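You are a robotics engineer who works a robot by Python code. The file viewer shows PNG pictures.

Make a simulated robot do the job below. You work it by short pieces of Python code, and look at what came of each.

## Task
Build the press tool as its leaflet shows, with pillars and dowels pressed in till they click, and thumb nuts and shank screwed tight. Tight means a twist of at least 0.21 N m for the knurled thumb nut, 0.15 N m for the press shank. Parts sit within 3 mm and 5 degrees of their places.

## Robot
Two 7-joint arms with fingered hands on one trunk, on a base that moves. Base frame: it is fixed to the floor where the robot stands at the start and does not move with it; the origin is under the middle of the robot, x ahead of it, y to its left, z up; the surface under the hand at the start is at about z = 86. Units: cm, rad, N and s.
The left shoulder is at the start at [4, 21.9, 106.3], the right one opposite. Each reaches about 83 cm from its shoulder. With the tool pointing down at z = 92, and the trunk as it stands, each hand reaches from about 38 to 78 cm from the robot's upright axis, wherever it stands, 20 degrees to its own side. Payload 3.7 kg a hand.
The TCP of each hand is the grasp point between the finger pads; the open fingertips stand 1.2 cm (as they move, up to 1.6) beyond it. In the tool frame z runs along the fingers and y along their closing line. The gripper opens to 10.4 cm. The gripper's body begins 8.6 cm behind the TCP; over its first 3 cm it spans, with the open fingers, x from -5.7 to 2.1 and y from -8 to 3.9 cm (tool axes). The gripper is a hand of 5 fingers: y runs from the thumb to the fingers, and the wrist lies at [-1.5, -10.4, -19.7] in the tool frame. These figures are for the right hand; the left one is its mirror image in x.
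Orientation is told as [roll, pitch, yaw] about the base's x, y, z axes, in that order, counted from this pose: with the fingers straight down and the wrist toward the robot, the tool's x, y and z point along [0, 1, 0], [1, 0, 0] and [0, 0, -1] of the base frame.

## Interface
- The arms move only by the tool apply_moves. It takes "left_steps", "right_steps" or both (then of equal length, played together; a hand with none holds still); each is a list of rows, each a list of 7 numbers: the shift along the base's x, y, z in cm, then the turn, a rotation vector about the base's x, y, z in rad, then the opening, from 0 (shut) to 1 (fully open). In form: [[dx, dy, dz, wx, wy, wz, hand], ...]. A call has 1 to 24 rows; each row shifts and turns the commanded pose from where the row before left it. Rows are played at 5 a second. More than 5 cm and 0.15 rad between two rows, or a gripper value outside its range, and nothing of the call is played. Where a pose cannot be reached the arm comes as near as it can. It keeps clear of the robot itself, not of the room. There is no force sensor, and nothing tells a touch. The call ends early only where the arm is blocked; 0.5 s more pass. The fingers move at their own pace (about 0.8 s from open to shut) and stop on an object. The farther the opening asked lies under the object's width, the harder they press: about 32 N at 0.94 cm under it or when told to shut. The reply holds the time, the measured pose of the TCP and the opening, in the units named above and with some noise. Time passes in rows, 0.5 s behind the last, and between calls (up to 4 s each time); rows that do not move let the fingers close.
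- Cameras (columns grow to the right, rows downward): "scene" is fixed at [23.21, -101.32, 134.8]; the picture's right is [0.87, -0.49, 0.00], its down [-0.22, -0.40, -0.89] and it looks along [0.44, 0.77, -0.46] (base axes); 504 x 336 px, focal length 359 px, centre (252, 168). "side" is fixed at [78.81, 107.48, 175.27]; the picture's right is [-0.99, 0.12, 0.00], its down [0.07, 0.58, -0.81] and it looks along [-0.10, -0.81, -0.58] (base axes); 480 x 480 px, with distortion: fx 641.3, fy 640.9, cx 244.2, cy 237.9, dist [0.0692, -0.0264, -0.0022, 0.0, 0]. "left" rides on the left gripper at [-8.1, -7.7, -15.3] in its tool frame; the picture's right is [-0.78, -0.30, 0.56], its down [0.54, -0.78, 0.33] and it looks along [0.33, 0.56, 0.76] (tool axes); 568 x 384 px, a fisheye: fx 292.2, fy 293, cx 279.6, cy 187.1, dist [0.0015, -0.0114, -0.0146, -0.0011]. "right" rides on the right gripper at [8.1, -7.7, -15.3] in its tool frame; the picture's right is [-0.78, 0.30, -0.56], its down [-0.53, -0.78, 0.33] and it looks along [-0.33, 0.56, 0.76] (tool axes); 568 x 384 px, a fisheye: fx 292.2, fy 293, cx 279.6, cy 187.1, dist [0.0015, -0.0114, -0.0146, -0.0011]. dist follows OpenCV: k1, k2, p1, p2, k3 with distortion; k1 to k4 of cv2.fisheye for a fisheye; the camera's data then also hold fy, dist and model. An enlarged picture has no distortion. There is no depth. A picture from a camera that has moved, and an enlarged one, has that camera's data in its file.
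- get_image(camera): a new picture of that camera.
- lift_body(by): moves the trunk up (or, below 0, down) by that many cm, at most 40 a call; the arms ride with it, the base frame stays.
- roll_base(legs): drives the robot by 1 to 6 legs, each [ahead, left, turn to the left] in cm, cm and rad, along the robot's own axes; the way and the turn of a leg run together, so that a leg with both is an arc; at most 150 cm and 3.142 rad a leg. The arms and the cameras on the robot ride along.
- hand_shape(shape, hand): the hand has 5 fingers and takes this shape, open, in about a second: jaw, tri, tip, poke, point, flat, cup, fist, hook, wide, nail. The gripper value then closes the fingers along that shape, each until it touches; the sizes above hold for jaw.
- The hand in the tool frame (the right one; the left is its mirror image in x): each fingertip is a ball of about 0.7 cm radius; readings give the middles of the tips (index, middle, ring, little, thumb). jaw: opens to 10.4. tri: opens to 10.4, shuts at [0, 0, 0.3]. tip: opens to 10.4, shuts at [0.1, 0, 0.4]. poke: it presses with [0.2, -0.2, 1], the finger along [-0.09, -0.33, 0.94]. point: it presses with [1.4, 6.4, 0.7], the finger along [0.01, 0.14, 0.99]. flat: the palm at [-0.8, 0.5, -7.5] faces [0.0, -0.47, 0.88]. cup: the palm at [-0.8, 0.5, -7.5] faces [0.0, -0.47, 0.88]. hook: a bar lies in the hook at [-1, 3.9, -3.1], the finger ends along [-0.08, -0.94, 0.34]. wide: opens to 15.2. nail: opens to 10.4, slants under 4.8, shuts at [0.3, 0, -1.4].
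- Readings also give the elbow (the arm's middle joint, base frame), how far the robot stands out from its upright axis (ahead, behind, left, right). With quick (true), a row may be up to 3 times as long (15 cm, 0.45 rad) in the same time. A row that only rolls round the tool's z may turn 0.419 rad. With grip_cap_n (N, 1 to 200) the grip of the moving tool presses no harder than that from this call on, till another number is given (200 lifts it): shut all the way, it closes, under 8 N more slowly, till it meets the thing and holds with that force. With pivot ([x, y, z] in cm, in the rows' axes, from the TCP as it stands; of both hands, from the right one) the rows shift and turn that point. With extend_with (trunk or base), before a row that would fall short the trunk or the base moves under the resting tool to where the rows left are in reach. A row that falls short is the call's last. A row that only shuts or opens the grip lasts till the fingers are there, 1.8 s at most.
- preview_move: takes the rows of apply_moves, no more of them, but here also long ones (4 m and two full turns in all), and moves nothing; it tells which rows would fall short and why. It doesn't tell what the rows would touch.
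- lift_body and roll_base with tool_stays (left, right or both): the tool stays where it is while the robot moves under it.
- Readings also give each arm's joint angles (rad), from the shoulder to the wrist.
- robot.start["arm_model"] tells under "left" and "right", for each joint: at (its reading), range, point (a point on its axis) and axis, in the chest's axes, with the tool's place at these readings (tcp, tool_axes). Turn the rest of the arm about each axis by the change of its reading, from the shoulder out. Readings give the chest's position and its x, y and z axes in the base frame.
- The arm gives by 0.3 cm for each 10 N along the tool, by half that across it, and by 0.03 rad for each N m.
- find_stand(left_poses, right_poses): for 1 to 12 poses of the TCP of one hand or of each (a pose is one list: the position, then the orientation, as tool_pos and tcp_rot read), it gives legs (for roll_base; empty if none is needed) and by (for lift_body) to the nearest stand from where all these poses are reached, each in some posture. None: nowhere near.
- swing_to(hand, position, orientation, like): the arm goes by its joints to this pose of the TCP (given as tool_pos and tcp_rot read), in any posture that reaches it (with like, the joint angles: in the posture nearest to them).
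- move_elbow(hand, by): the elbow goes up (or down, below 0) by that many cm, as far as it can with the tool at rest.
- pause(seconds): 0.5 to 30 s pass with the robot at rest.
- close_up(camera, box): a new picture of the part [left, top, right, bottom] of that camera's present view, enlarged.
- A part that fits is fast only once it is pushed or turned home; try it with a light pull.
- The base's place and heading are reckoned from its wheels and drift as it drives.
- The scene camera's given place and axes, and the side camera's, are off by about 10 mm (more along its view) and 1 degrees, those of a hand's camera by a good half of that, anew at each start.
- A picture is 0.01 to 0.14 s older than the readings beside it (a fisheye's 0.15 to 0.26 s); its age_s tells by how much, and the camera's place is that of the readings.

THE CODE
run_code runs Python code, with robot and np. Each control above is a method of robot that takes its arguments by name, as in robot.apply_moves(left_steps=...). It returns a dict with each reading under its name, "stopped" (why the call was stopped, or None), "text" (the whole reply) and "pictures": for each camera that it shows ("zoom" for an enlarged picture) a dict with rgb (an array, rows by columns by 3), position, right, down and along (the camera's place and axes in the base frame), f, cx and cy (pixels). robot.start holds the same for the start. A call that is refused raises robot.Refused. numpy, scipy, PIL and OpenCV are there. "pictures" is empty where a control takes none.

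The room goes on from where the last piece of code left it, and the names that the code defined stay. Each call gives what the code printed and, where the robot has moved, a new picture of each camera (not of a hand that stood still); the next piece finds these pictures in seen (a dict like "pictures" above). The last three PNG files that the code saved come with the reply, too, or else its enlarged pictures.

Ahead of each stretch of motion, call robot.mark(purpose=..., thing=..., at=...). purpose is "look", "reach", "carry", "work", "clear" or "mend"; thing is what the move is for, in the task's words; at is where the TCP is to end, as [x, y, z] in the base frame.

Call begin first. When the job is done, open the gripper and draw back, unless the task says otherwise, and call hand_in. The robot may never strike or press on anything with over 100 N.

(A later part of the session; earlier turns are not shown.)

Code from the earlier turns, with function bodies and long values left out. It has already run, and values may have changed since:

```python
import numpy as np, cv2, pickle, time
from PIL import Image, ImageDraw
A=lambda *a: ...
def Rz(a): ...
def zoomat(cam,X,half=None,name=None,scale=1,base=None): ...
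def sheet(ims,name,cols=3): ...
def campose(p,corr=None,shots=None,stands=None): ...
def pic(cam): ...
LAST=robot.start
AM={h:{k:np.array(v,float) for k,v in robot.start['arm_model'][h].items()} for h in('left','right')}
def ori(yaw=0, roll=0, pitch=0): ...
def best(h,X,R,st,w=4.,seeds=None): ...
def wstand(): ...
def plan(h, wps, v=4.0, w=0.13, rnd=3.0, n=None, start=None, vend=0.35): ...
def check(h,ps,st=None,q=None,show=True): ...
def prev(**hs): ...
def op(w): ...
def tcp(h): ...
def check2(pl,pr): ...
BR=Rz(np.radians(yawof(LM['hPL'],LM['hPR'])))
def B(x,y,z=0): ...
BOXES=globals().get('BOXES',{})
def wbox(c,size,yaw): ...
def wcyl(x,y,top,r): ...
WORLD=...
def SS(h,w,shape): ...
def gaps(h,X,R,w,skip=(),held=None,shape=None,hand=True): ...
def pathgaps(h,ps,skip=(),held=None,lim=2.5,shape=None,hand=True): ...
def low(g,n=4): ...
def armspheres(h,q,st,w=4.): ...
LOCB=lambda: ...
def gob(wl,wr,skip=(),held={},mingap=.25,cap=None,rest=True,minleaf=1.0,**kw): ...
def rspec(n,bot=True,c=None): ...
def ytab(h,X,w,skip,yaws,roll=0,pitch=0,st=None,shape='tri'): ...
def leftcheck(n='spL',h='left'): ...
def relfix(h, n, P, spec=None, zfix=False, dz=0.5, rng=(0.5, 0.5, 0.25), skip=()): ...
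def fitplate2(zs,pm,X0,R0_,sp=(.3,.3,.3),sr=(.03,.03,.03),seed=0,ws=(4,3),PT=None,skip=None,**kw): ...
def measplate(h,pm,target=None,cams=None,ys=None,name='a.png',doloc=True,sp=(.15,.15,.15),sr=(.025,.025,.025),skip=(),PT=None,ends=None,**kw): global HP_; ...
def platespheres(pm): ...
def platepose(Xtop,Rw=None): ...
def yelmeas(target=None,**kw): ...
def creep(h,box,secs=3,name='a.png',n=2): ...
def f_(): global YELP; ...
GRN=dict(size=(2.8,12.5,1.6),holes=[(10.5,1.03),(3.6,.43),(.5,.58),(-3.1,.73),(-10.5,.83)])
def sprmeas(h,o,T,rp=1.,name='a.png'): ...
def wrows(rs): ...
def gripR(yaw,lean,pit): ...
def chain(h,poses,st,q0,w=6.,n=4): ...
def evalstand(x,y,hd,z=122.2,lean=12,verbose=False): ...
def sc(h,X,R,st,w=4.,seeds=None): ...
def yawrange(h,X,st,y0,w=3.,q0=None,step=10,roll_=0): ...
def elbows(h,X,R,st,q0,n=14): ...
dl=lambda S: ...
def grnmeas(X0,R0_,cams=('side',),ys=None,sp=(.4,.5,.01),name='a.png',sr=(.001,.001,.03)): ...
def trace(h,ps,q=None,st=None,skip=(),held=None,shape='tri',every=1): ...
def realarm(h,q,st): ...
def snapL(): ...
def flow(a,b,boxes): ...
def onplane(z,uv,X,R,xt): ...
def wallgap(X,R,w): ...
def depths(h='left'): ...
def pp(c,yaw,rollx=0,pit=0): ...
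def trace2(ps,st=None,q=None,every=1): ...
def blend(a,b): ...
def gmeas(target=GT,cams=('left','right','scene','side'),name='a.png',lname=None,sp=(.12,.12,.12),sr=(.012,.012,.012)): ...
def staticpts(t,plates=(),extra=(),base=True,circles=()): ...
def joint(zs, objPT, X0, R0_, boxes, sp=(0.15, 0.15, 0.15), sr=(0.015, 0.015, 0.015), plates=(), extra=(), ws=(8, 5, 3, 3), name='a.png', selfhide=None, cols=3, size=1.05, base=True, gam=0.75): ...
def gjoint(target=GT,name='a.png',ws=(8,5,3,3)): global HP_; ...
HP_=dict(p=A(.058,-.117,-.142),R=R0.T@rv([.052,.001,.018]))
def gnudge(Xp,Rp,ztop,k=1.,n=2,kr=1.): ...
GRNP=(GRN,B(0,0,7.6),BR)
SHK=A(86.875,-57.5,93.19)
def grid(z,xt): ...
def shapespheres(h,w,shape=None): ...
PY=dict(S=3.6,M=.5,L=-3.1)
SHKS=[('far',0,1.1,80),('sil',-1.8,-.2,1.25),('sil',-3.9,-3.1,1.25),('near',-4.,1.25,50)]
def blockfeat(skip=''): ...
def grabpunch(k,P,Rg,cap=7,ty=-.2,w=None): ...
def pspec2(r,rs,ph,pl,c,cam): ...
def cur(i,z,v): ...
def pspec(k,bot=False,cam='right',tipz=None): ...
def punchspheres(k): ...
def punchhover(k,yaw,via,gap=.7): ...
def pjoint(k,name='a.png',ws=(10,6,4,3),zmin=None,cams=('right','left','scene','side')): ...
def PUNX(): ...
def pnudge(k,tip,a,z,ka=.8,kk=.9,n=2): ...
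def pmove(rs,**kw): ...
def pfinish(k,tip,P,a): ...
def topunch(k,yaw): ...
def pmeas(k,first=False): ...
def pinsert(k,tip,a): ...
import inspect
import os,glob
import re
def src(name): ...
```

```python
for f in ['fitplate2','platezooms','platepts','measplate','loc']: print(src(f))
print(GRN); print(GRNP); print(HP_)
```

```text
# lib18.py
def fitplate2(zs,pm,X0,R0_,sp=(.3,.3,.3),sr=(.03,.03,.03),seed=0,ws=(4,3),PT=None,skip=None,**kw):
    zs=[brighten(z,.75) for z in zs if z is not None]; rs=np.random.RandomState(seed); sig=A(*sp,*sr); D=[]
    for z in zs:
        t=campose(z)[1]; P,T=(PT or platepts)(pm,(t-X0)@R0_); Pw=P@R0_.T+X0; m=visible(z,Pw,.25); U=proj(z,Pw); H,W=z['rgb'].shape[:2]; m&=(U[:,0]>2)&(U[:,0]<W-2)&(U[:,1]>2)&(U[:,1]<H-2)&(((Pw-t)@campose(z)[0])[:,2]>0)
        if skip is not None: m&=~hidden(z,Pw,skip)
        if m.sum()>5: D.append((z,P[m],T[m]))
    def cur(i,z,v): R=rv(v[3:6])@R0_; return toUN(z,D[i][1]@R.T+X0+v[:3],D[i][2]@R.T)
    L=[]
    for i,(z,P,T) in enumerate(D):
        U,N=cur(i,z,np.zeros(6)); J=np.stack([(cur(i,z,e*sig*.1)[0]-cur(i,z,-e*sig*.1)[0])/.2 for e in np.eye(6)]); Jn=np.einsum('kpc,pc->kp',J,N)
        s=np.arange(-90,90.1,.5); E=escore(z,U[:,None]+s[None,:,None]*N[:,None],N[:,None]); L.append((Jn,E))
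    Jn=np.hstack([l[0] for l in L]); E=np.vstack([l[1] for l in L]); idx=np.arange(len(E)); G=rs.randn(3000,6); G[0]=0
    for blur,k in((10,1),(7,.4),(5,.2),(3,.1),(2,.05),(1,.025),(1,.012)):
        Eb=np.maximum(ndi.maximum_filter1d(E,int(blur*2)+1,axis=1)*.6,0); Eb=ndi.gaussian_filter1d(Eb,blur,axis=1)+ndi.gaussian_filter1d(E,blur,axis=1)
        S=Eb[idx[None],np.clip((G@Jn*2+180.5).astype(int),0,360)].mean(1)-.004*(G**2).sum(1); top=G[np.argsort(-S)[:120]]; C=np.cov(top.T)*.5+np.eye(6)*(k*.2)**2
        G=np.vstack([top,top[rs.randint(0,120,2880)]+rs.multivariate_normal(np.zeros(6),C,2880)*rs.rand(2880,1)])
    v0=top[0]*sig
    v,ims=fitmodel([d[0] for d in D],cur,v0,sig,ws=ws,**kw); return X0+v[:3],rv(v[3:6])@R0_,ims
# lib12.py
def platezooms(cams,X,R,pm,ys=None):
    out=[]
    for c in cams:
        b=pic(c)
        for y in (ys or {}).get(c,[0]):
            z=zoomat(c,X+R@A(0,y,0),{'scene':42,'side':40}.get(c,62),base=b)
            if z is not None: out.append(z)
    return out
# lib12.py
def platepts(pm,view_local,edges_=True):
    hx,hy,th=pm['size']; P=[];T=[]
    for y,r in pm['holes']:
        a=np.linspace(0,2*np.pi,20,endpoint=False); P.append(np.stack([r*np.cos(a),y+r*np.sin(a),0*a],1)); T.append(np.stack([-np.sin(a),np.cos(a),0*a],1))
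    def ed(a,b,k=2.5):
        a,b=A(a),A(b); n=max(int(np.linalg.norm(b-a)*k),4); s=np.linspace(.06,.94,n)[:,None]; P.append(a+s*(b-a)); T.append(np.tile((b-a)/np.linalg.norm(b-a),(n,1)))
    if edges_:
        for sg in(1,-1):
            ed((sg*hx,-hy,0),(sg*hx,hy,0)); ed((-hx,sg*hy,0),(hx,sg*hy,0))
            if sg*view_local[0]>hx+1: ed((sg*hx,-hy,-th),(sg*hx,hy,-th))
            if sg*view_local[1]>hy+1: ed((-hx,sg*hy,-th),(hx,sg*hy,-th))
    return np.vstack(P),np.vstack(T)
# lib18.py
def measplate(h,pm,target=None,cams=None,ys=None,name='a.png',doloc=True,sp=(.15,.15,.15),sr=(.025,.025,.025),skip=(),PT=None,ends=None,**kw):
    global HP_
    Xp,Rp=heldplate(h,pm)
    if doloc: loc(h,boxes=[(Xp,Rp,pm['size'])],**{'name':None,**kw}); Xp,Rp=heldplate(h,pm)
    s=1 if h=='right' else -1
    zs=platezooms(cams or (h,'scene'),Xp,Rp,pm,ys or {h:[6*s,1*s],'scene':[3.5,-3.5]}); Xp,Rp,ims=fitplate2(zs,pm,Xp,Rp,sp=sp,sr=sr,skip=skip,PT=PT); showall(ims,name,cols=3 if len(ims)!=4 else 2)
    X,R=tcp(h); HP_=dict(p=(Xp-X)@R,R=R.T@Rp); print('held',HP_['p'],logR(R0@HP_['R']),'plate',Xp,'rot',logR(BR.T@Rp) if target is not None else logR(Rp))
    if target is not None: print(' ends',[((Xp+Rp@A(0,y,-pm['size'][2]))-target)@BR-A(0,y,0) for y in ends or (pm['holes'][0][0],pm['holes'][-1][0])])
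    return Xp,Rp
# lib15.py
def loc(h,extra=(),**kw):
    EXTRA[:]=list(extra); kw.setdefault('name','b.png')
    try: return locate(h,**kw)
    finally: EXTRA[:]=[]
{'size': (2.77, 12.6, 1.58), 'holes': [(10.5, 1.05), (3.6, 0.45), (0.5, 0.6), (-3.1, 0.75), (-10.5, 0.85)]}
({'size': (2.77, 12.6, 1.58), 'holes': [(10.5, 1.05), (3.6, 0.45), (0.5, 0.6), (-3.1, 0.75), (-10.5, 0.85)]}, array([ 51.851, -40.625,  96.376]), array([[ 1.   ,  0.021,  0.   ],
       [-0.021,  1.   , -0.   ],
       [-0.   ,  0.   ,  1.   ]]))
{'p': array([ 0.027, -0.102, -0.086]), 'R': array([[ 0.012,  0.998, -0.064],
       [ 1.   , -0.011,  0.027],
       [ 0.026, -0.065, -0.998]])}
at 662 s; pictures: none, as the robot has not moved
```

```python
WORLD['pS']=wcyl(*B(0,PY['S'],8.5),.8); BOXES['pS']=(B(0,PY['S'],8.5),BR,(.6,.6,.9))
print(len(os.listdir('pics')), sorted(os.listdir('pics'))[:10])
print(src('zoomat')); print(src('zoom')); print(src('sheet'));print(src('sc'));print(src('check'));print(src('yawrange'))
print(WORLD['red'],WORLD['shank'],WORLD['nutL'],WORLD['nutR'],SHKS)
zs=[zoomat('side',A(52.34,32.45,87.3),45),zoomat('scene',A(72,-43,94),50),zoomat('scene',SHK-A(0,0,2),22),zoomat('side',SHK-A(0,0,2),22)]
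sheet([z['rgb'] for z in zs if z is not None],'a.png',cols=2) if False else None
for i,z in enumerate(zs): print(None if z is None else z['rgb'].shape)
```

```text
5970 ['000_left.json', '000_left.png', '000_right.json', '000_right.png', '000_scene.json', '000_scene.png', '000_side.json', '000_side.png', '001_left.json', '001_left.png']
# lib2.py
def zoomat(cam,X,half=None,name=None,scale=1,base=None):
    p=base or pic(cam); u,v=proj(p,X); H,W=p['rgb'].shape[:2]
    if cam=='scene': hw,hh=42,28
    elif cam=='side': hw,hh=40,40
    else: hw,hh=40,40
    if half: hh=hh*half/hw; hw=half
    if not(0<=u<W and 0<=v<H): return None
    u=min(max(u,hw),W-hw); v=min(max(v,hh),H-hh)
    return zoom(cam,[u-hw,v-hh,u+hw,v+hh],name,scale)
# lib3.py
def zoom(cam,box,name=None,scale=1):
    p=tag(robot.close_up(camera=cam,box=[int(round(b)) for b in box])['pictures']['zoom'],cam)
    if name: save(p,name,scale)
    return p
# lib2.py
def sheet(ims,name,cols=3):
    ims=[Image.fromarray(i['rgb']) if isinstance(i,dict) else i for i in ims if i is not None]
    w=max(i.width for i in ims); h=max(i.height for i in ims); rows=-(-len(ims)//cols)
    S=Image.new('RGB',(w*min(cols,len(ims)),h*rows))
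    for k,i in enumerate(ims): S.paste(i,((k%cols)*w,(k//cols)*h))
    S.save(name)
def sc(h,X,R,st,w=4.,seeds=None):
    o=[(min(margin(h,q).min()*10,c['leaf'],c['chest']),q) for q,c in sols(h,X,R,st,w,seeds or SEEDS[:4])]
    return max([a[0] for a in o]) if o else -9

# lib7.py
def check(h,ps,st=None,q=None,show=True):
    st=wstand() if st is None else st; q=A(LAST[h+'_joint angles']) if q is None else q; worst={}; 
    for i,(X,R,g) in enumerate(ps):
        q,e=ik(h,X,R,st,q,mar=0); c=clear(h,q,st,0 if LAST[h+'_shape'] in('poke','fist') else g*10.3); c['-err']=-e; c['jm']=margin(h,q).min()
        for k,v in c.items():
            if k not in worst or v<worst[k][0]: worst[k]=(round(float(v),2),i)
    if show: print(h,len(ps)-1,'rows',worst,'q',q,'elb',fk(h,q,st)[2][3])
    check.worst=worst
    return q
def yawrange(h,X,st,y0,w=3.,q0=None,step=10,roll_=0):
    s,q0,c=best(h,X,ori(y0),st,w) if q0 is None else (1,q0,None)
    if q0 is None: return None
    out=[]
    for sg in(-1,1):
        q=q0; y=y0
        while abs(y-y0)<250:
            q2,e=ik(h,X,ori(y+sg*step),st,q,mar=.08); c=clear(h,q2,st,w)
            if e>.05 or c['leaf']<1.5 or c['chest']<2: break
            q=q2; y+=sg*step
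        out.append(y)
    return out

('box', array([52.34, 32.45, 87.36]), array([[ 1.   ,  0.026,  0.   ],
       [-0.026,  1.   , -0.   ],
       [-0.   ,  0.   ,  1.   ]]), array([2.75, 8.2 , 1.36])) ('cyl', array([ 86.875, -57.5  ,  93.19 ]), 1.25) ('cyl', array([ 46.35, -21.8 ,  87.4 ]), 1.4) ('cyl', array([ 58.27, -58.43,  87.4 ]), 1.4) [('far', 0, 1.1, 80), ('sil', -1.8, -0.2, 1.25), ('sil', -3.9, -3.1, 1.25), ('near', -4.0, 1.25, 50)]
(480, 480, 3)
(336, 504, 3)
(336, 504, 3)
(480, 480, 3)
at 662 s; pictures: 2904_zoom.png, 2906_zoom.png, 2908_zoom.png
```

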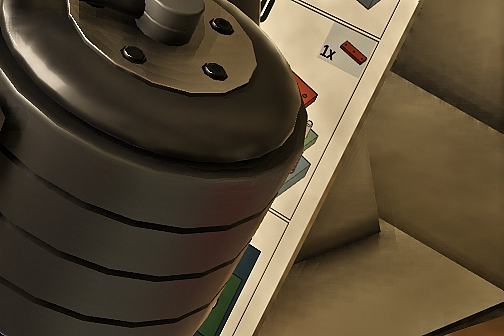

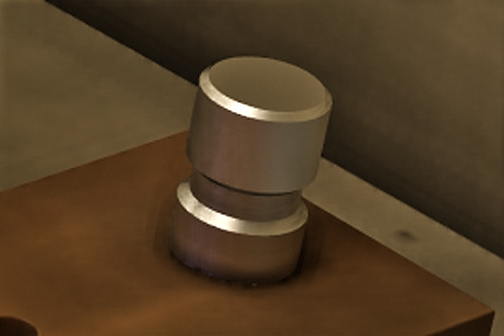

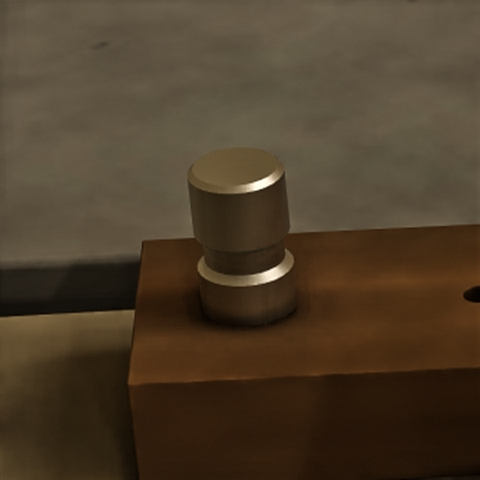

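```python
import json
fs=sorted(glob.glob('pics/*_zoom.json'),key=lambda s:int(re.findall(r'\d+',s)[0]))
print(len(fs)); print(json.load(open(fs[0])))
```

```text
1241
{'position': [23.21, -101.32, 134.8], 'right': [0.8694, -0.494, 0.0], 'down': [-0.2249, -0.3959, -0.8903], 'along': [0.4398, 0.7741, -0.4553], 'f': 689.3, 'cx': 174.2, 'cy': 207.4, 'age_s': 0.093}
at 662 s; pictures: none, as the robot has not moved
```

```python
ims=[]
for f in fs[:60]:
    im=Image.open(f.replace('.json','.png')).convert('RGB'); im.thumbnail((185,185))
    from PIL import ImageDraw
    d=ImageDraw.Draw(im); d.text((3,3),re.findall(r'\d+',f)[0],fill=(255,0,0)); ims.append(im)
sheet(ims,'a.png',cols=10)
```

```text
at 662 s; pictures: a.png
```

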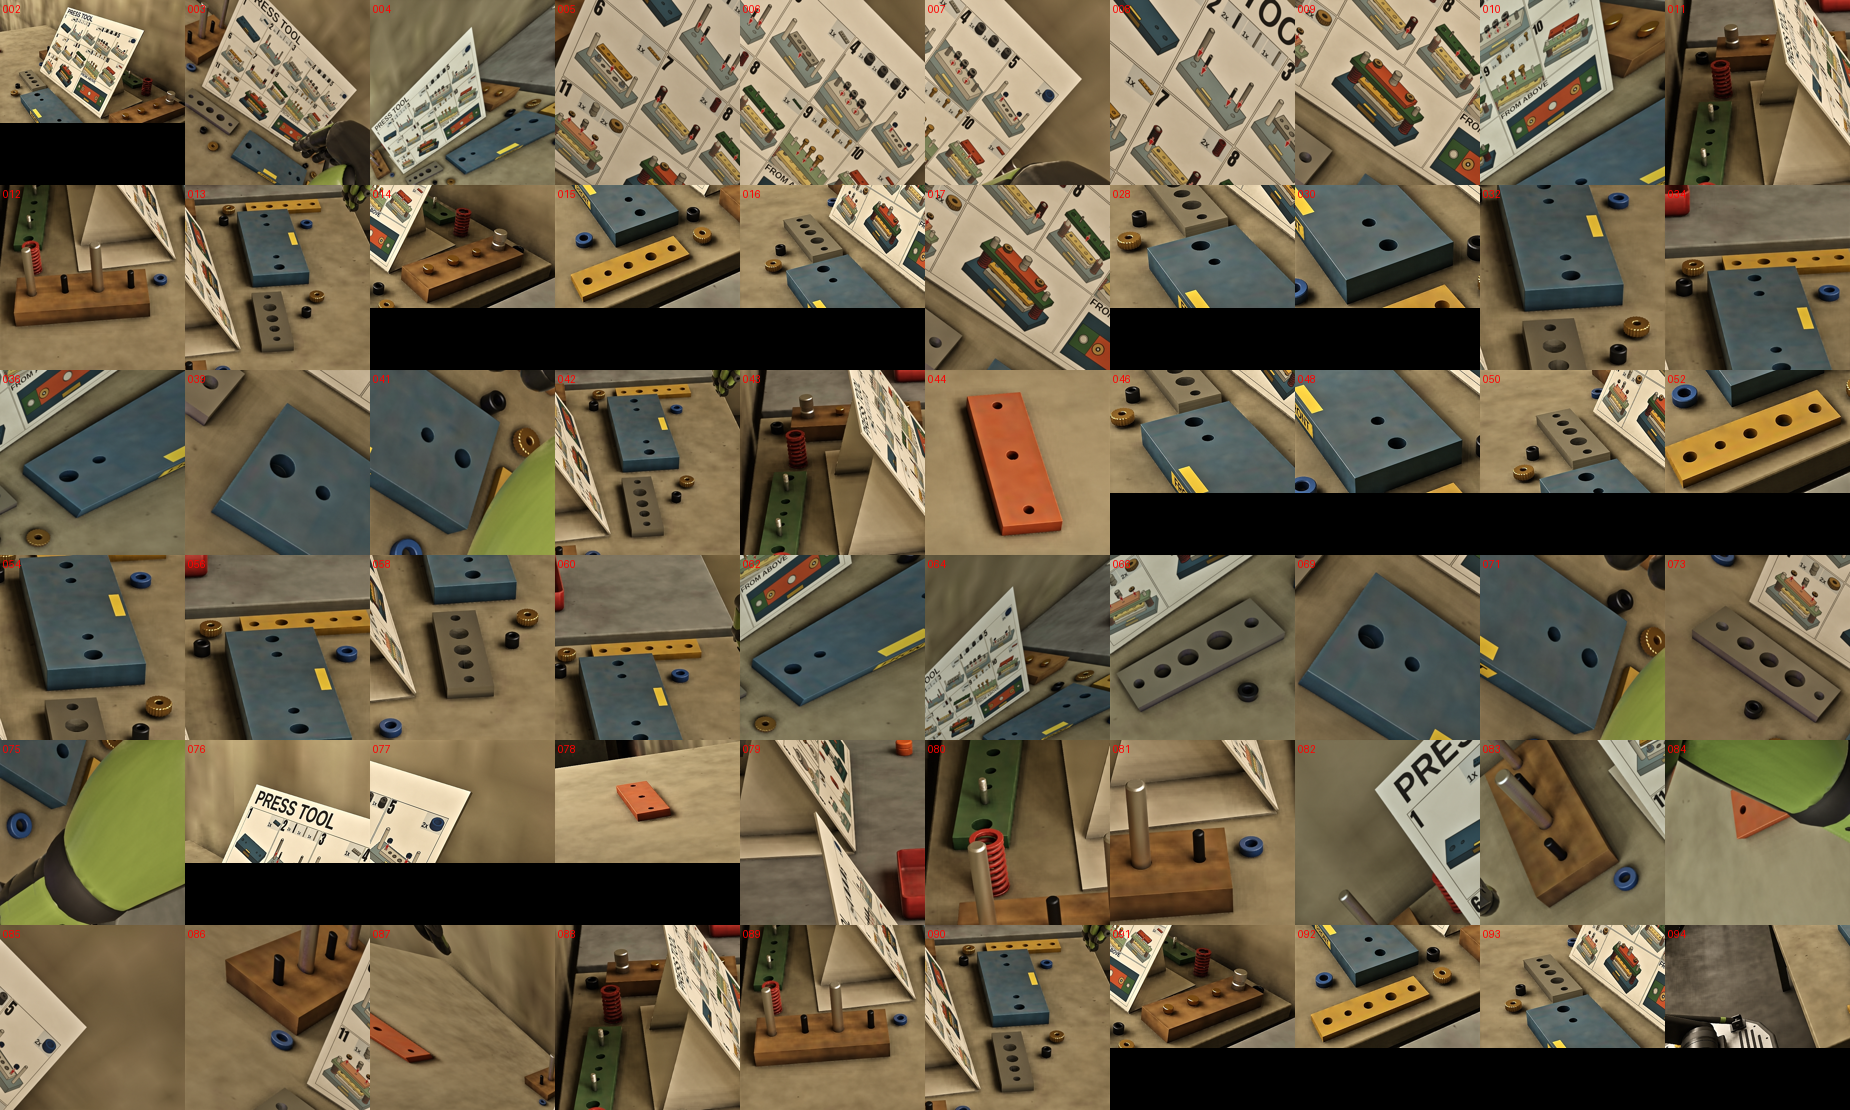

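```python
ims=[Image.open('pics/%03d_zoom.png'%k).convert('RGB') for k in (5,7,9,10,17,44)]
sheet(ims,'a.png',cols=3)
```

```text
at 662 s; pictures: a.png
```

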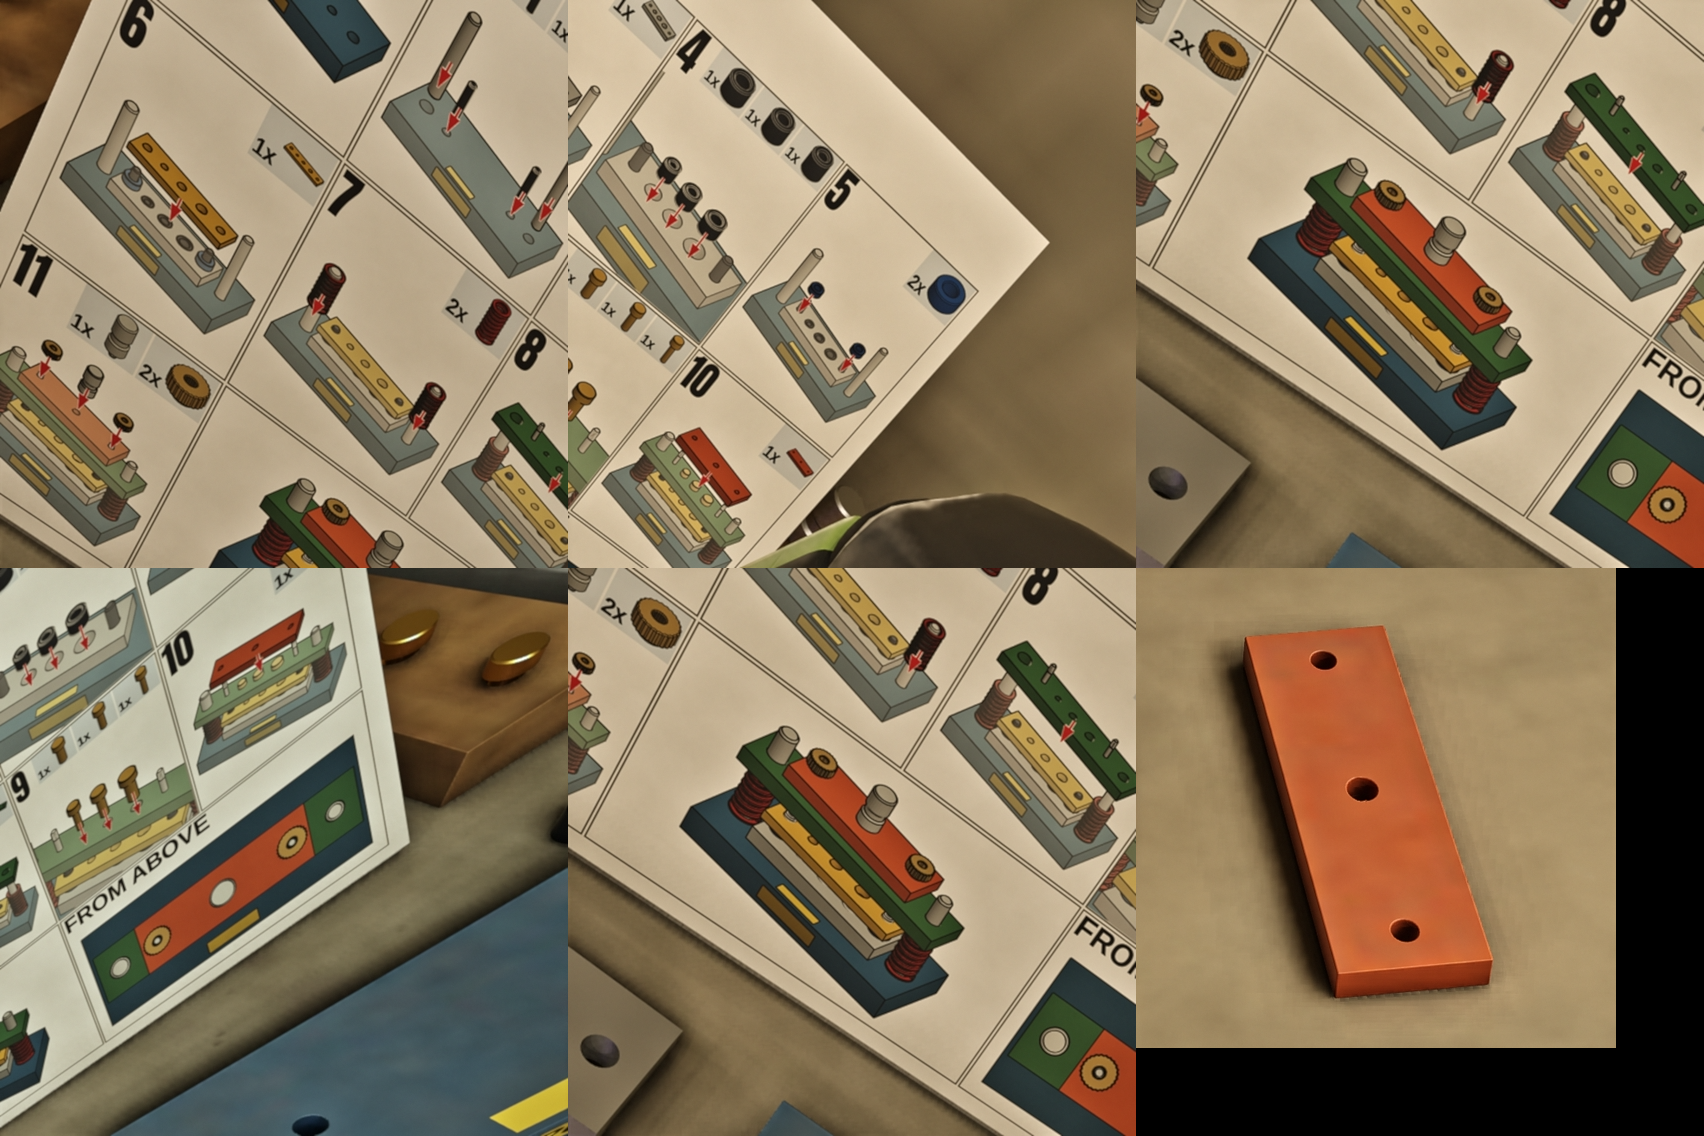

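```python
for f in ['wstand','best','sols','clear','margin','SS','ytab','roll','check2','prev','play','wrows','pmove']: print(src(f))
print(wstand())
```

```text
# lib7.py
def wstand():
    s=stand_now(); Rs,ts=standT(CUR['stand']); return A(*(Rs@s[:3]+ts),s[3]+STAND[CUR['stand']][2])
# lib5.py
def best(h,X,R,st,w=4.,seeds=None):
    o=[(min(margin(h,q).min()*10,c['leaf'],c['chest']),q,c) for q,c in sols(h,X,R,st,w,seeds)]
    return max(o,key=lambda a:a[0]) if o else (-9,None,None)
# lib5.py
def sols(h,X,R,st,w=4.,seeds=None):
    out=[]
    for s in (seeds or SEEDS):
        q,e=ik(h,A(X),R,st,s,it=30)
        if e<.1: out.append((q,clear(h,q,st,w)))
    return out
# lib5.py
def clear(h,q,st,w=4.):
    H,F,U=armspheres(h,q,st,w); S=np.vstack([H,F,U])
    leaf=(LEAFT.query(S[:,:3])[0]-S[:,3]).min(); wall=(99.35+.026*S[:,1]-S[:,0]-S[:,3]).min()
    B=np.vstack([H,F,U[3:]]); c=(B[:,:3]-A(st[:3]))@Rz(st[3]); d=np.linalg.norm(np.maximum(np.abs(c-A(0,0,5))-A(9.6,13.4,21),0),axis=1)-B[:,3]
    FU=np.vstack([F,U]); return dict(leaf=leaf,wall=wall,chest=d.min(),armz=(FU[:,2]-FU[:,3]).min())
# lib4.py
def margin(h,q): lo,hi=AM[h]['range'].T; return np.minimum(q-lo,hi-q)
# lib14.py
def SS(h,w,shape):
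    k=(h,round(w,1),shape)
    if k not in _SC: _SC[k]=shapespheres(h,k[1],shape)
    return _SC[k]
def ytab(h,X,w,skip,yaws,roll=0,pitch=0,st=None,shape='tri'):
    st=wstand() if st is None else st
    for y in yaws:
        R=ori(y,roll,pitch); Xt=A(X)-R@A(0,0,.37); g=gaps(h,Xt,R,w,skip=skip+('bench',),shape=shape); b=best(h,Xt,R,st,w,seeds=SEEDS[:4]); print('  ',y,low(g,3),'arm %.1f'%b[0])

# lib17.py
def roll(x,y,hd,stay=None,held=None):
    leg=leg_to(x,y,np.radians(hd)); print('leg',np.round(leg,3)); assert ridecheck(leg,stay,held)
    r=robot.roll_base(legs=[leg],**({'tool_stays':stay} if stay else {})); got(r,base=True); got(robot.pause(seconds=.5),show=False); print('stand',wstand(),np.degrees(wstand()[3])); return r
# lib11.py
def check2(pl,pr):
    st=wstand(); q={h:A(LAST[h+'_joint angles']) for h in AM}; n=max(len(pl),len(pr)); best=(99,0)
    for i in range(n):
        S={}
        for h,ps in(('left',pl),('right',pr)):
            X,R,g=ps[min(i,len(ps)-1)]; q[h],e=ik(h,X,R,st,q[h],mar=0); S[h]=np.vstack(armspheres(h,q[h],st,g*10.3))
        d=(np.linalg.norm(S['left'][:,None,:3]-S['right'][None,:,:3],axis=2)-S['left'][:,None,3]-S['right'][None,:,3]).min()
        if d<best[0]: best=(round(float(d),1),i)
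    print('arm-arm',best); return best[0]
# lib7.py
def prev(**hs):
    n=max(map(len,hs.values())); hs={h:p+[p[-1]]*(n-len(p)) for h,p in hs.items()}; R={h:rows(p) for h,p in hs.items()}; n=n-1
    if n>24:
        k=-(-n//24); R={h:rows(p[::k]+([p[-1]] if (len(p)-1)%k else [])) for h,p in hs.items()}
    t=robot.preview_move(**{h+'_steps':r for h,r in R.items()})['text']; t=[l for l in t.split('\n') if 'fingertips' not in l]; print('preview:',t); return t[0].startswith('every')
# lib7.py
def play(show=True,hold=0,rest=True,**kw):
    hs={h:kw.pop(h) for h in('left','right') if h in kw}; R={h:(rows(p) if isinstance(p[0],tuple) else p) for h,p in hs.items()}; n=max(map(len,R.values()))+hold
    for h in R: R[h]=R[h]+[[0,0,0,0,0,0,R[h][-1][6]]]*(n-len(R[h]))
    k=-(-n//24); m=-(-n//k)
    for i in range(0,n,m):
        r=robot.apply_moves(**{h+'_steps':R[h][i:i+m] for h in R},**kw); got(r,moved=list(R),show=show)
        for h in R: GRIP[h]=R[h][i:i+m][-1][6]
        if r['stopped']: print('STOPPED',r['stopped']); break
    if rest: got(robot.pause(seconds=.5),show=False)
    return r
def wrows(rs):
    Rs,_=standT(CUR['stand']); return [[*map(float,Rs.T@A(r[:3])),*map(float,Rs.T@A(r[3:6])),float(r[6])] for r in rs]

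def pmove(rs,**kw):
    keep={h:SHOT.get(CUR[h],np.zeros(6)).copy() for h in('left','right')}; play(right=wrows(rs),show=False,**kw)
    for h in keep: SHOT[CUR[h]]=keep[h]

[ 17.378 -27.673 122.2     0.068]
at 662 s; pictures: none, as the robot has not moved
```

```python
st0=wstand(); print(LAST['left_joint angles'],LAST['right_joint angles']); print(AM['right']['range'].T, AM['left']['range'].T)
TG={'R':B(0,-6.6,11.2),'C':B(0,0,13),'L':B(0,6.6,11.2)}
import time; t0=time.time()
for d in [(0,0,0),(0,0,8),(0,0,-8),(-8,0,0),(-16,0,0),(-8,8,0),(0,12,0),(-8,0,-8)]:
    st=st0+A(*d,0); o=[]
    for h,k,y0 in(('right','R',100),('right','C',100),('left','L',-80),('left','C',-80),('left','R',-80)):
        o.append((h[0]+k,yawrange(h,TG[k],st,y0,w=3.6)))
    print(d,o)
print(time.time()-t0)
```

```text
[1.492, 0.925, -1.429, 2.192, 1.651, -1.018, -0.127] [1.117, 0.665, -1.134, 1.819, 1.941, -1.705, -1.372]
[[-1.152 -0.401 -2.566  0.035 -2.862 -2.007 -3.002]
 [ 2.967  2.566  2.566  2.513  2.862  2.007  3.002]] [[-1.152 -0.401 -2.566  0.035 -2.862 -2.007 -3.002]
 [ 2.967  2.566  2.566  2.513  2.862  2.007  3.002]]
(0, 0, 0) [('rR', [60, 250]), ('rC', [60, 260]), ('lL', [-230, 60]), ('lC', [-170, 20]), ('lR', [-140, -20])]
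(0, 0, 8) [('rR', [40, 250]), ('rC', [50, 260]), ('lL', [-220, 60]), ('lC', [-170, 20]), ('lR', [-140, -10])]
(0, 0, -8) [('rR', [50, 240]), ('rC', [60, 250]), ('lL', [-220, 70]), ('lC', [-170, 20]), ('lR', [-140, -20])]
(-8, 0, 0) [('rR', [-90, 230]), ('rC', [-100, 230]), ('lL', [-180, 70]), ('lC', [-150, 30]), ('lR', [-120, -10])]
(-16, 0, 0) [('rR', [-120, 200]), ('rC', [-120, 200]), ('lL', [-130, 50]), ('lC', [-110, 20]), ('lR', [-90, -20])]
(-8, 8, 0) [('rR', [-100, 210]), ('rC', [-100, 220]), ('lL', [-140, 20]), ('lC', [-110, -20]), ('lR', None)]
(0, 12, 0) [('rR', [20, 220]), ('rC', [50, 240]), ('lL', [-150, -10]), ('lC', [-110, -50]), ('lR', None)]
(-8, 0, -8) [('rR', [-110, 220]), ('rC', [-110, 220]), ('lL', [-180, 70]), ('lC', [-140, 30]), ('lR', [-120, -10])]
13.813555002212524
at 662 s; pictures: none, as the robot has not moved
```

```python
for d in [(-2,0,0),(-3,0,0),(-4,0,0),(-5,0,0),(-6,0,0),(-4,0,-5),(-4,0,5),(-5,-3,0)]:
    st=st0+A(*d,0); o=[]
    for h,k,y0 in(('right','R',100),('right','C',100),('left','L',-80)):
        o.append((h[0]+k,yawrange(h,TG[k],st,y0,w=3.6)))
    print(d,o,'shank',[(y,round(sc('right',SHK-A(0,0,.7),ori(y),st,3.6),1)) for y in(0,15,30,45)],'red',round(sc('left',A(52.34,32.45,87),ori(-1.5),st,6.6),1),round(sc('left',B(0,0,9.7),ori(-1.2),st,5.5),1),round(sc('left',B(0,0,12.5),ori(-1.2),st,5.5),1))
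W0=dict(WORLD)
WORLD['red']=wbox(B(0,0,9.85),(2.75,8.15,1.35),-1.19); WORLD['shank']=wcyl(*B(0,0,13.85),1.25)
for h,y,sk in(('right',-6.6,'studR'),('left',6.6,'studL')):
    print(h)
    for yaw in range(-180,180,20):
        g=gaps(h,B(0,y,11.15),ori(yaw),3.5,skip=(sk,'bench','red','green'),shape='tri'); print('  ',yaw,low(g,3))
WORLD.clear(); WORLD.update(W0)
```

```text
(-2, 0, 0) [('rR', [50, 250]), ('rC', [50, 250]), ('lL', [-220, 70])] shank [(0, np.float64(-0.9)), (15, np.float64(0.3)), (30, np.float64(2.9)), (45, -9)] red 9.1 2.2 2.1
(-3, 0, 0) [('rR', [40, 240]), ('rC', [40, 250]), ('lL', [-210, 70])] shank [(0, np.float64(-0.9)), (15, np.float64(0.3)), (30, -9), (45, -9)] red 9.6 2.4 2.3
(-4, 0, 0) [('rR', [30, 240]), ('rC', [40, 250]), ('lL', [-200, 70])] shank [(0, np.float64(-0.9)), (15, np.float64(0.3)), (30, -9), (45, -9)] red 10.5 2.5 2.5
(-5, 0, 0) [('rR', [20, 240]), ('rC', [20, 240]), ('lL', [-200, 70])] shank [(0, np.float64(-0.9)), (15, -9), (30, -9), (45, -9)] red 11.2 2.5 2.5
(-6, 0, 0) [('rR', [10, 230]), ('rC', [-70, 240]), ('lL', [-190, 70])] shank [(0, -9), (15, -9), (30, -9), (45, -9)] red 11.8 2.6 2.6
(-4, 0, -5) [('rR', [30, 240]), ('rC', [30, 240]), ('lL', [-200, 70])] shank [(0, np.float64(-0.9)), (15, np.float64(0.3)), (30, -9), (45, -9)] red 9.9 2.4 2.3
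(-4, 0, 5) [('rR', [20, 240]), ('rC', [30, 250]), ('lL', [-200, 70])] shank [(0, np.float64(-0.9)), (15, -9), (30, -9), (45, -9)] red 11.1 2.6 2.5
(-5, -3, 0) [('rR', [30, 240]), ('rC', [-90, 250]), ('lL', [-230, 80])] shank [(0, np.float64(-0.9)), (15, np.float64(0.3)), (30, -9), (45, -9)] red 10.8 2.8 2.6
right
   -180 {'shank': 1.69, 'PR': 2.37, 'pL': 2.71}
   -160 {'PR': 1.48, 'shank': 2.11, 'pL': 2.64}
   -140 {'PR': 0.6, 'pL': 2.11, 'shank': 2.77}
   -120 {'PR': -0.04, 'shank': 1.5, 'pL': 1.75}
   -100 {'PR': 0.0, 'shank': 0.65, 'pL': 1.65}
   -80 {'PR': -0.05, 'shank': 0.71, 'pL': 1.65}
   -60 {'PR': 0.01, 'shank': 1.64, 'pL': 1.78}
   -40 {'PR': 0.7, 'pL': 2.17, 'shank': 2.93}
   -20 {'PR': 1.59, 'pL': 2.71, 'shank': 4.24}
   0 {'PR': 2.47, 'pL': 2.64, 'shank': 4.24}
   20 {'pL': 2.06, 'PR': 2.3, 'shank': 3.25}
   40 {'PR': 1.47, 'pL': 1.66, 'shank': 2.08}
   60 {'PR': 0.66, 'shank': 1.15, 'pL': 1.57}
   80 {'PR': 0.11, 'shank': 0.65, 'pL': 1.57}
   100 {'shank': -0.06, 'PR': 0.15, 'pL': 1.57}
   120 {'shank': 0.64, 'PR': 0.75, 'pL': 1.57}
   140 {'shank': 1.33, 'PR': 1.57, 'pL': 1.7}
   160 {'shank': 1.17, 'pL': 2.12, 'PR': 2.4}
left
   -180 {'shank': 1.64, 'PL': 2.27, 'pS': 2.6}
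   -160 {'shank': 1.16, 'pS': 2.05, 'PL': 2.1}
   -140 {'PL': 1.27, 'shank': 1.41, 'pS': 1.66}
   -120 {'PL': 0.47, 'shank': 0.49, 'pS': 1.57}
   -100 {'PL': -0.07, 'shank': -0.05, 'pS': 1.57}
   -80 {'PL': -0.03, 'shank': 0.81, 'pS': 1.57}
   -60 {'PL': 0.56, 'shank': 1.24, 'pS': 1.57}
   -40 {'PL': 1.37, 'pS': 1.7, 'shank': 2.22}
   -20 {'pS': 2.11, 'PL': 2.2, 'shank': 3.4}
   0 {'PL': 2.17, 'pS': 2.67, 'shank': 4.35}
   20 {'PL': 1.28, 'pS': 2.6, 'shank': 4.09}
   40 {'PL': 0.41, 'pS': 2.09, 'shank': 2.77}
   60 {'PL': -0.22, 'shank': 1.5, 'pS': 1.74}
   80 {'PL': -0.18, 'shank': 0.65, 'pS': 1.65}
   100 {'PL': -0.22, 'shank': 0.71, 'pS': 1.65}
   120 {'PL': -0.17, 'shank': 1.64, 'pS': 1.77}
   140 {'PL': 0.51, 'pS': 2.15, 'shank': 2.83}
   160 {'PL': 1.39, 'shank': 2.04, 'pS': 2.66}
at 662 s; pictures: none, as the robot has not moved
```

```python
for f in ['views','tipview','grabring','hovermeas','grabpunch','sethold','heldobj','cylPT','pspec','realarm']: print(src(f))
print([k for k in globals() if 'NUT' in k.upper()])
```

```text
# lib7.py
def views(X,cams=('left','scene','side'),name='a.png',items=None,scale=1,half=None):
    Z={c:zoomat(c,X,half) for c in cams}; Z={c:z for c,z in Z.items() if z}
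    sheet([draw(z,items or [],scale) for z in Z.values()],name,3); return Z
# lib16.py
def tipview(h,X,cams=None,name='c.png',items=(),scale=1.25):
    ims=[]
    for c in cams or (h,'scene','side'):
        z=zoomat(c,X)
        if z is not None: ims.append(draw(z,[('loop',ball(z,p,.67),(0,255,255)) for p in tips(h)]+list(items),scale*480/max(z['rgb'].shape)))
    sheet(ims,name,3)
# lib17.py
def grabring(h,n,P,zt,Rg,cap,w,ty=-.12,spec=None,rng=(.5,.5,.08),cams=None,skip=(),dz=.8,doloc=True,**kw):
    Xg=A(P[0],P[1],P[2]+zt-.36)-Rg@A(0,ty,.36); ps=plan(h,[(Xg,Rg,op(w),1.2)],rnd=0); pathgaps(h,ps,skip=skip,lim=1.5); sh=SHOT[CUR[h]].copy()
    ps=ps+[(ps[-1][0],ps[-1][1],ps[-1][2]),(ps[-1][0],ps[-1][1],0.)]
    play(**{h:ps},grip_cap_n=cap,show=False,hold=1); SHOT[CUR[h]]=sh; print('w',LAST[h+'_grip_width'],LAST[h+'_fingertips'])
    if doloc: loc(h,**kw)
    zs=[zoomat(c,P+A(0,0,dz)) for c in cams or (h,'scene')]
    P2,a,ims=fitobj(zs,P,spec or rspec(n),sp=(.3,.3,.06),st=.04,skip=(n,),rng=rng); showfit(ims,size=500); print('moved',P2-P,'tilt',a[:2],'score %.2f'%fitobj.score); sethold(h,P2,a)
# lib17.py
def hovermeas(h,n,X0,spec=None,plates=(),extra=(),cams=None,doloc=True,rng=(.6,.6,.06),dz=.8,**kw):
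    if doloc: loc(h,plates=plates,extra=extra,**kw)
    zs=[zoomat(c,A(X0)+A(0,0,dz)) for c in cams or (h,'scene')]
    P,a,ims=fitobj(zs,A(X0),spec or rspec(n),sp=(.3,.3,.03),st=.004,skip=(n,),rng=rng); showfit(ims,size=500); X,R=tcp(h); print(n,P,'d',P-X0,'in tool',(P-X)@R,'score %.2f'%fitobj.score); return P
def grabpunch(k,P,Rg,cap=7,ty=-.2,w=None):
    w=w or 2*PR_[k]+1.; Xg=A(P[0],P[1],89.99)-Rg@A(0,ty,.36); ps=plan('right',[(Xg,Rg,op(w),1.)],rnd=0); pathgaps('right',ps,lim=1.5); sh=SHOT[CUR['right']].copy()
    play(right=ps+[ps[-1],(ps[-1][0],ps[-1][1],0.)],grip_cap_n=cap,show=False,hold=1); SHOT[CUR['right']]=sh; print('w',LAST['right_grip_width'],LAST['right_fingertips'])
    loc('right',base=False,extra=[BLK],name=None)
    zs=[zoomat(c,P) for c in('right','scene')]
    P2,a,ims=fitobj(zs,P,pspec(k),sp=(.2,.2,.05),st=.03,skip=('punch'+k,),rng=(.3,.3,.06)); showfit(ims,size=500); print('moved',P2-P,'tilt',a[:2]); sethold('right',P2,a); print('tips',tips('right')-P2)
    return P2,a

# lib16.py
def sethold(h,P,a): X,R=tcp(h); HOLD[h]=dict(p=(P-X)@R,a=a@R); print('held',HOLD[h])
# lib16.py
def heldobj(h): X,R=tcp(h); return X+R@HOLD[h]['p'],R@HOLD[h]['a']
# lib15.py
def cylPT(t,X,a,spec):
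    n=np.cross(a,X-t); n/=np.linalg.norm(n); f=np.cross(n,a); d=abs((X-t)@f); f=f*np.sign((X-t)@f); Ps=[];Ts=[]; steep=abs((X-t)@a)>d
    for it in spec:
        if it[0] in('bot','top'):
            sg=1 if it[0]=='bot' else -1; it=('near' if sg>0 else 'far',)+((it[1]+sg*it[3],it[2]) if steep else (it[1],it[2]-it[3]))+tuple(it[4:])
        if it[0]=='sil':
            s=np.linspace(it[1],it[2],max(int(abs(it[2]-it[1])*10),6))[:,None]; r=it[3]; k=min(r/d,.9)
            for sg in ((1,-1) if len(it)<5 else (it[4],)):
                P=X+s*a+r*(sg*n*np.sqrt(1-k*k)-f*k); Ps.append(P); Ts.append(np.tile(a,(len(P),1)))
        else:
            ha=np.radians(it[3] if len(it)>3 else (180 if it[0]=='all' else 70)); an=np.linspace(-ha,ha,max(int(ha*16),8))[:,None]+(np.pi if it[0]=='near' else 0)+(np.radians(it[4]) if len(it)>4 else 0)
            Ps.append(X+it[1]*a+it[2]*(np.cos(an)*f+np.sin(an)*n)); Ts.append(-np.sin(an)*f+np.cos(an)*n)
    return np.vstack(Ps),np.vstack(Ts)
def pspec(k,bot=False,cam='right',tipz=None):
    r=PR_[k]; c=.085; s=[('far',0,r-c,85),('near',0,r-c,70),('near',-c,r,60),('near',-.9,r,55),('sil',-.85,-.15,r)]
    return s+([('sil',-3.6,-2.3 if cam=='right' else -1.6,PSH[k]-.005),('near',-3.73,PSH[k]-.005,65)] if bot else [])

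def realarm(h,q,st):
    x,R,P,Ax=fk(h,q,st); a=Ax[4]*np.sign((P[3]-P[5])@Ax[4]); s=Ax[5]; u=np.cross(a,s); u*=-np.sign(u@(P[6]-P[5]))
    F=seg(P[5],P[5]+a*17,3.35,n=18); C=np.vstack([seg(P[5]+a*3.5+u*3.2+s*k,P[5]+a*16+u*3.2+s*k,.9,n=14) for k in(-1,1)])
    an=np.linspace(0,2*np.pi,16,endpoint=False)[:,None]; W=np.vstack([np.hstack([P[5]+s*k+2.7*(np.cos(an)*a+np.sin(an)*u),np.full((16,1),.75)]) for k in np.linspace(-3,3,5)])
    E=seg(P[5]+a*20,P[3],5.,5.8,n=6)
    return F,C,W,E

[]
at 662 s; pictures: none, as the robot has not moved
```

```python
print(src('campose')); print(src('armspheres')); print(src('rspec')); print(src('visible'))
NR=A(58.275,-58.445,86.); NL=A(46.38,-21.77,86.)
def blocked(S,c,P):
    d=P-c; L=np.linalg.norm(d); d=d/L; t=np.clip((S[:,:3]-c)@d,0,L); return (np.linalg.norm(c+t[:,None]*d-S[:,:3],axis=1)-S[:,3]).min()
SCN=campose(pic('scene'))[1]; SID=campose(pic('side'))[1]
def camview(h,X,R,P):
    s=1 if h=='right' else -1; c=X+R@A(8.1*s,-7.7,-15.3); al=R@A(-.33*s,.56,.76); rt=R@A(-.78,.30*s,-.56*s); dn=R@A(-.53*s,-.78,.33); d=P-c; L=np.linalg.norm(d); th=np.arccos(d@al/L); u=A(d@rt,d@dn); u=u/np.linalg.norm(u)*th*292
    H=SS(h,3.6,'tri'); Hw=np.hstack([H[:,:3]@R.T+X,H[:,3:]]); Hw=Hw[np.linalg.norm(Hw[:,:3]-c,axis=1)>Hw[:,3]+2]
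    return np.round(u+A(280,187)).astype(int).tolist(),round(L,1),round(float(blocked(Hw,c,P)),1)
st=wstand()
for yaw in range(30,181,15):
    X=NR+A(0,0,1.35); R=ori(yaw); s,q,c=best('right',X,R,st,3.8,seeds=[A(LAST['right_joint angles'])])
    if q is None: print(yaw,None); continue
    S=np.vstack(armspheres('right',q,st,3.8)); g=gaps('right',X,R,3.8,skip=('nutR','bench'),shape='tri')
    print(yaw,'arm %.1f'%s,low(g,2),'scene',[round(float(blocked(S,SCN,P)),1) for P in(B(0,-6.6,10.6),B(0,6.6,10.6),NR+A(0,0,1))],'cam',camview('right',X,R,B(0,-6.6,10.6)),camview('right',X+A(0,0,14),R,B(0,-6.6,10.6)))
```

```text
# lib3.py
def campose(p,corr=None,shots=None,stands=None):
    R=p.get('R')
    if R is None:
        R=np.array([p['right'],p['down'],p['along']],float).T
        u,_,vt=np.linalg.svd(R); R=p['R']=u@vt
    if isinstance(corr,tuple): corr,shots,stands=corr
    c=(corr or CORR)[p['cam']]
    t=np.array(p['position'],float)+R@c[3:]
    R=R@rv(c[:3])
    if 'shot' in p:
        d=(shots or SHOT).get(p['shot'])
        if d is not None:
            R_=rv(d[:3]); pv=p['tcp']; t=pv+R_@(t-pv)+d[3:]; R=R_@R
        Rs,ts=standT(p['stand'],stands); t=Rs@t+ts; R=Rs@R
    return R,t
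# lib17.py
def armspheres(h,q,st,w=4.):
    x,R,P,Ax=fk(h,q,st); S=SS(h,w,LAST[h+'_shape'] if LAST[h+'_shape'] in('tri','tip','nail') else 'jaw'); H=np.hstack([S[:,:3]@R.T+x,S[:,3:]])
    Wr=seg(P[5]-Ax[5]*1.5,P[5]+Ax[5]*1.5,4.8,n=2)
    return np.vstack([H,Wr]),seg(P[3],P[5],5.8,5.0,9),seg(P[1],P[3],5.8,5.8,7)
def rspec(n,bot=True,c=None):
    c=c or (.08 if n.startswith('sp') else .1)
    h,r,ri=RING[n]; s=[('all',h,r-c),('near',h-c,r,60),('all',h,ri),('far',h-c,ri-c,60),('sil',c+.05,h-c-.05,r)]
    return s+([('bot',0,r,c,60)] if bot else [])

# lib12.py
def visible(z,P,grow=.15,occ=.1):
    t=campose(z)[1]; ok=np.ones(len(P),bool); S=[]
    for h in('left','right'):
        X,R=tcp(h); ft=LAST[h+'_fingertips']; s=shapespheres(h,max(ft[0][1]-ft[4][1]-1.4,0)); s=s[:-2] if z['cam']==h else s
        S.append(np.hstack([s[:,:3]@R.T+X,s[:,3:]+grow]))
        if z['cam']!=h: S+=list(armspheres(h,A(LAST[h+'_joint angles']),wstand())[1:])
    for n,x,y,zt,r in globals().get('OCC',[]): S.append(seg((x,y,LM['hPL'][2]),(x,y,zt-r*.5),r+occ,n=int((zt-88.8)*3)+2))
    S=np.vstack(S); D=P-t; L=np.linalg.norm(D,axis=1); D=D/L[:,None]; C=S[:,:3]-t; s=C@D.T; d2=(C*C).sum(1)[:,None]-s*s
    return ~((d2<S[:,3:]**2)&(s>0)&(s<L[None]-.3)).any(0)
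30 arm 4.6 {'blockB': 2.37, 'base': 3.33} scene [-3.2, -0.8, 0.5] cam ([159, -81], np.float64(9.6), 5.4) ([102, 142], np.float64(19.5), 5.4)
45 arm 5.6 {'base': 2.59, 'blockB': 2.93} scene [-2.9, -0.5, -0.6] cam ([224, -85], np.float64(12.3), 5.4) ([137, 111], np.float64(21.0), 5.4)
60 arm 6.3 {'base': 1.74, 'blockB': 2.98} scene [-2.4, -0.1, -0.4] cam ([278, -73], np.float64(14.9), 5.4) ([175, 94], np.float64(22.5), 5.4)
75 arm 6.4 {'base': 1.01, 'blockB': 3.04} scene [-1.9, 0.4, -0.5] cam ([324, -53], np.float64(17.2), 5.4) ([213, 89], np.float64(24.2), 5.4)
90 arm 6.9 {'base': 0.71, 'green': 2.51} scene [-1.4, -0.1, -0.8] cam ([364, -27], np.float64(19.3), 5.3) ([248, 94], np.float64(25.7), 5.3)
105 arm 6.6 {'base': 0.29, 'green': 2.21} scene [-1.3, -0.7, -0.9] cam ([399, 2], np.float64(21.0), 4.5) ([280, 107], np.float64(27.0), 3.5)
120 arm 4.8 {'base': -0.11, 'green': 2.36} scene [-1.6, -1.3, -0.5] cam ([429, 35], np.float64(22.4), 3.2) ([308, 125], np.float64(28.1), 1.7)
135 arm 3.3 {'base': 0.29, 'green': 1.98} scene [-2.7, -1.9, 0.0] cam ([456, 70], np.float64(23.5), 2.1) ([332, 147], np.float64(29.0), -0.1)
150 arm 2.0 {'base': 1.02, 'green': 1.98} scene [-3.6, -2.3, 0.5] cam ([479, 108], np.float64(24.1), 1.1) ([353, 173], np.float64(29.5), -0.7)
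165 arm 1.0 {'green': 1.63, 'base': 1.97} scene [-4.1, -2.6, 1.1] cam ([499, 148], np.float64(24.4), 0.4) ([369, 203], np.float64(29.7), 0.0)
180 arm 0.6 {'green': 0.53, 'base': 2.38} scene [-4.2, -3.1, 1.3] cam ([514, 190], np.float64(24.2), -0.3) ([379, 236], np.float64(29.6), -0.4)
at 662 s; pictures: none, as the robot has not moved
```

```python
RED=dict(size=(2.75,8.15,1.35),holes=[(6.6,.475),(0,.55),(-6.6,.475)]); RC=A(52.34,32.45,87.35); RR=Rz(np.radians(-1.47))
Xr,Rr=tcp('right'); Xl,Rl=tcp('left')
wr=[(Xr+A(0,0,3.2),Rr,None,1.5),(A(53.2,-42,102.6),ori(128),op(3.2)),(A(57.6,-55.5,101.6),ori(72),op(4.)),(NR+A(0,0,9),ori(52),op(4.)),(NR+A(0,0,3.9),ori(50),op(4.),2.)]
wl=[(A(55,0,102),ori(-50),op(7.)),(A(54,22,97),ori(-12),op(7.4)),(RC+A(0,0,3.6),ori(-1.47),op(7.4),2.5)]
n=max(len(plan('left',wl)),len(plan('right',wr)))-1; PP=dict(left=plan('left',wl,n=n),right=plan('right',wr,n=n,rnd=2))
for h,ps in PP.items(): check(h,ps); pathgaps(h,ps)
check2(PP['left'],PP['right']); prev(**PP)
```

```text
left 20 rows {'leaf': (10.9, 6), 'wall': (38.38, 6), 'chest': (14.41, 0), 'armz': (105.67, 20), '-err': (-0.02, 1), 'jm': (0.31, 3)} q [ 1.266  1.678 -1.685  1.53   1.916 -0.545 -0.458] elb [ 16.236  26.214 122.367]
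gaps left {}
right 20 rows {'leaf': (7.23, 20), 'wall': (30.16, 2), 'chest': (12.76, 0), 'armz': (104.63, 20), '-err': (-0.01, 3), 'jm': (0.28, 2)} q [ 0.741  1.493 -1.136  1.96   1.681 -0.635 -0.516] elb [ 28.37  -80.279 119.754]
gaps right {'pS': (0.09, 0), 'green': (0.23, 0), 'studL': (0.75, 0), 'pM': (1.03, 0), 'nutR': (1.86, 20), 'PL': (2.33, 0), 'studR': (2.45, 9.7), 'base': (2.47, 20)}
arm-arm (7.9, 0)
preview: ['every row is in reach']
at 662 s; pictures: scene, side
```

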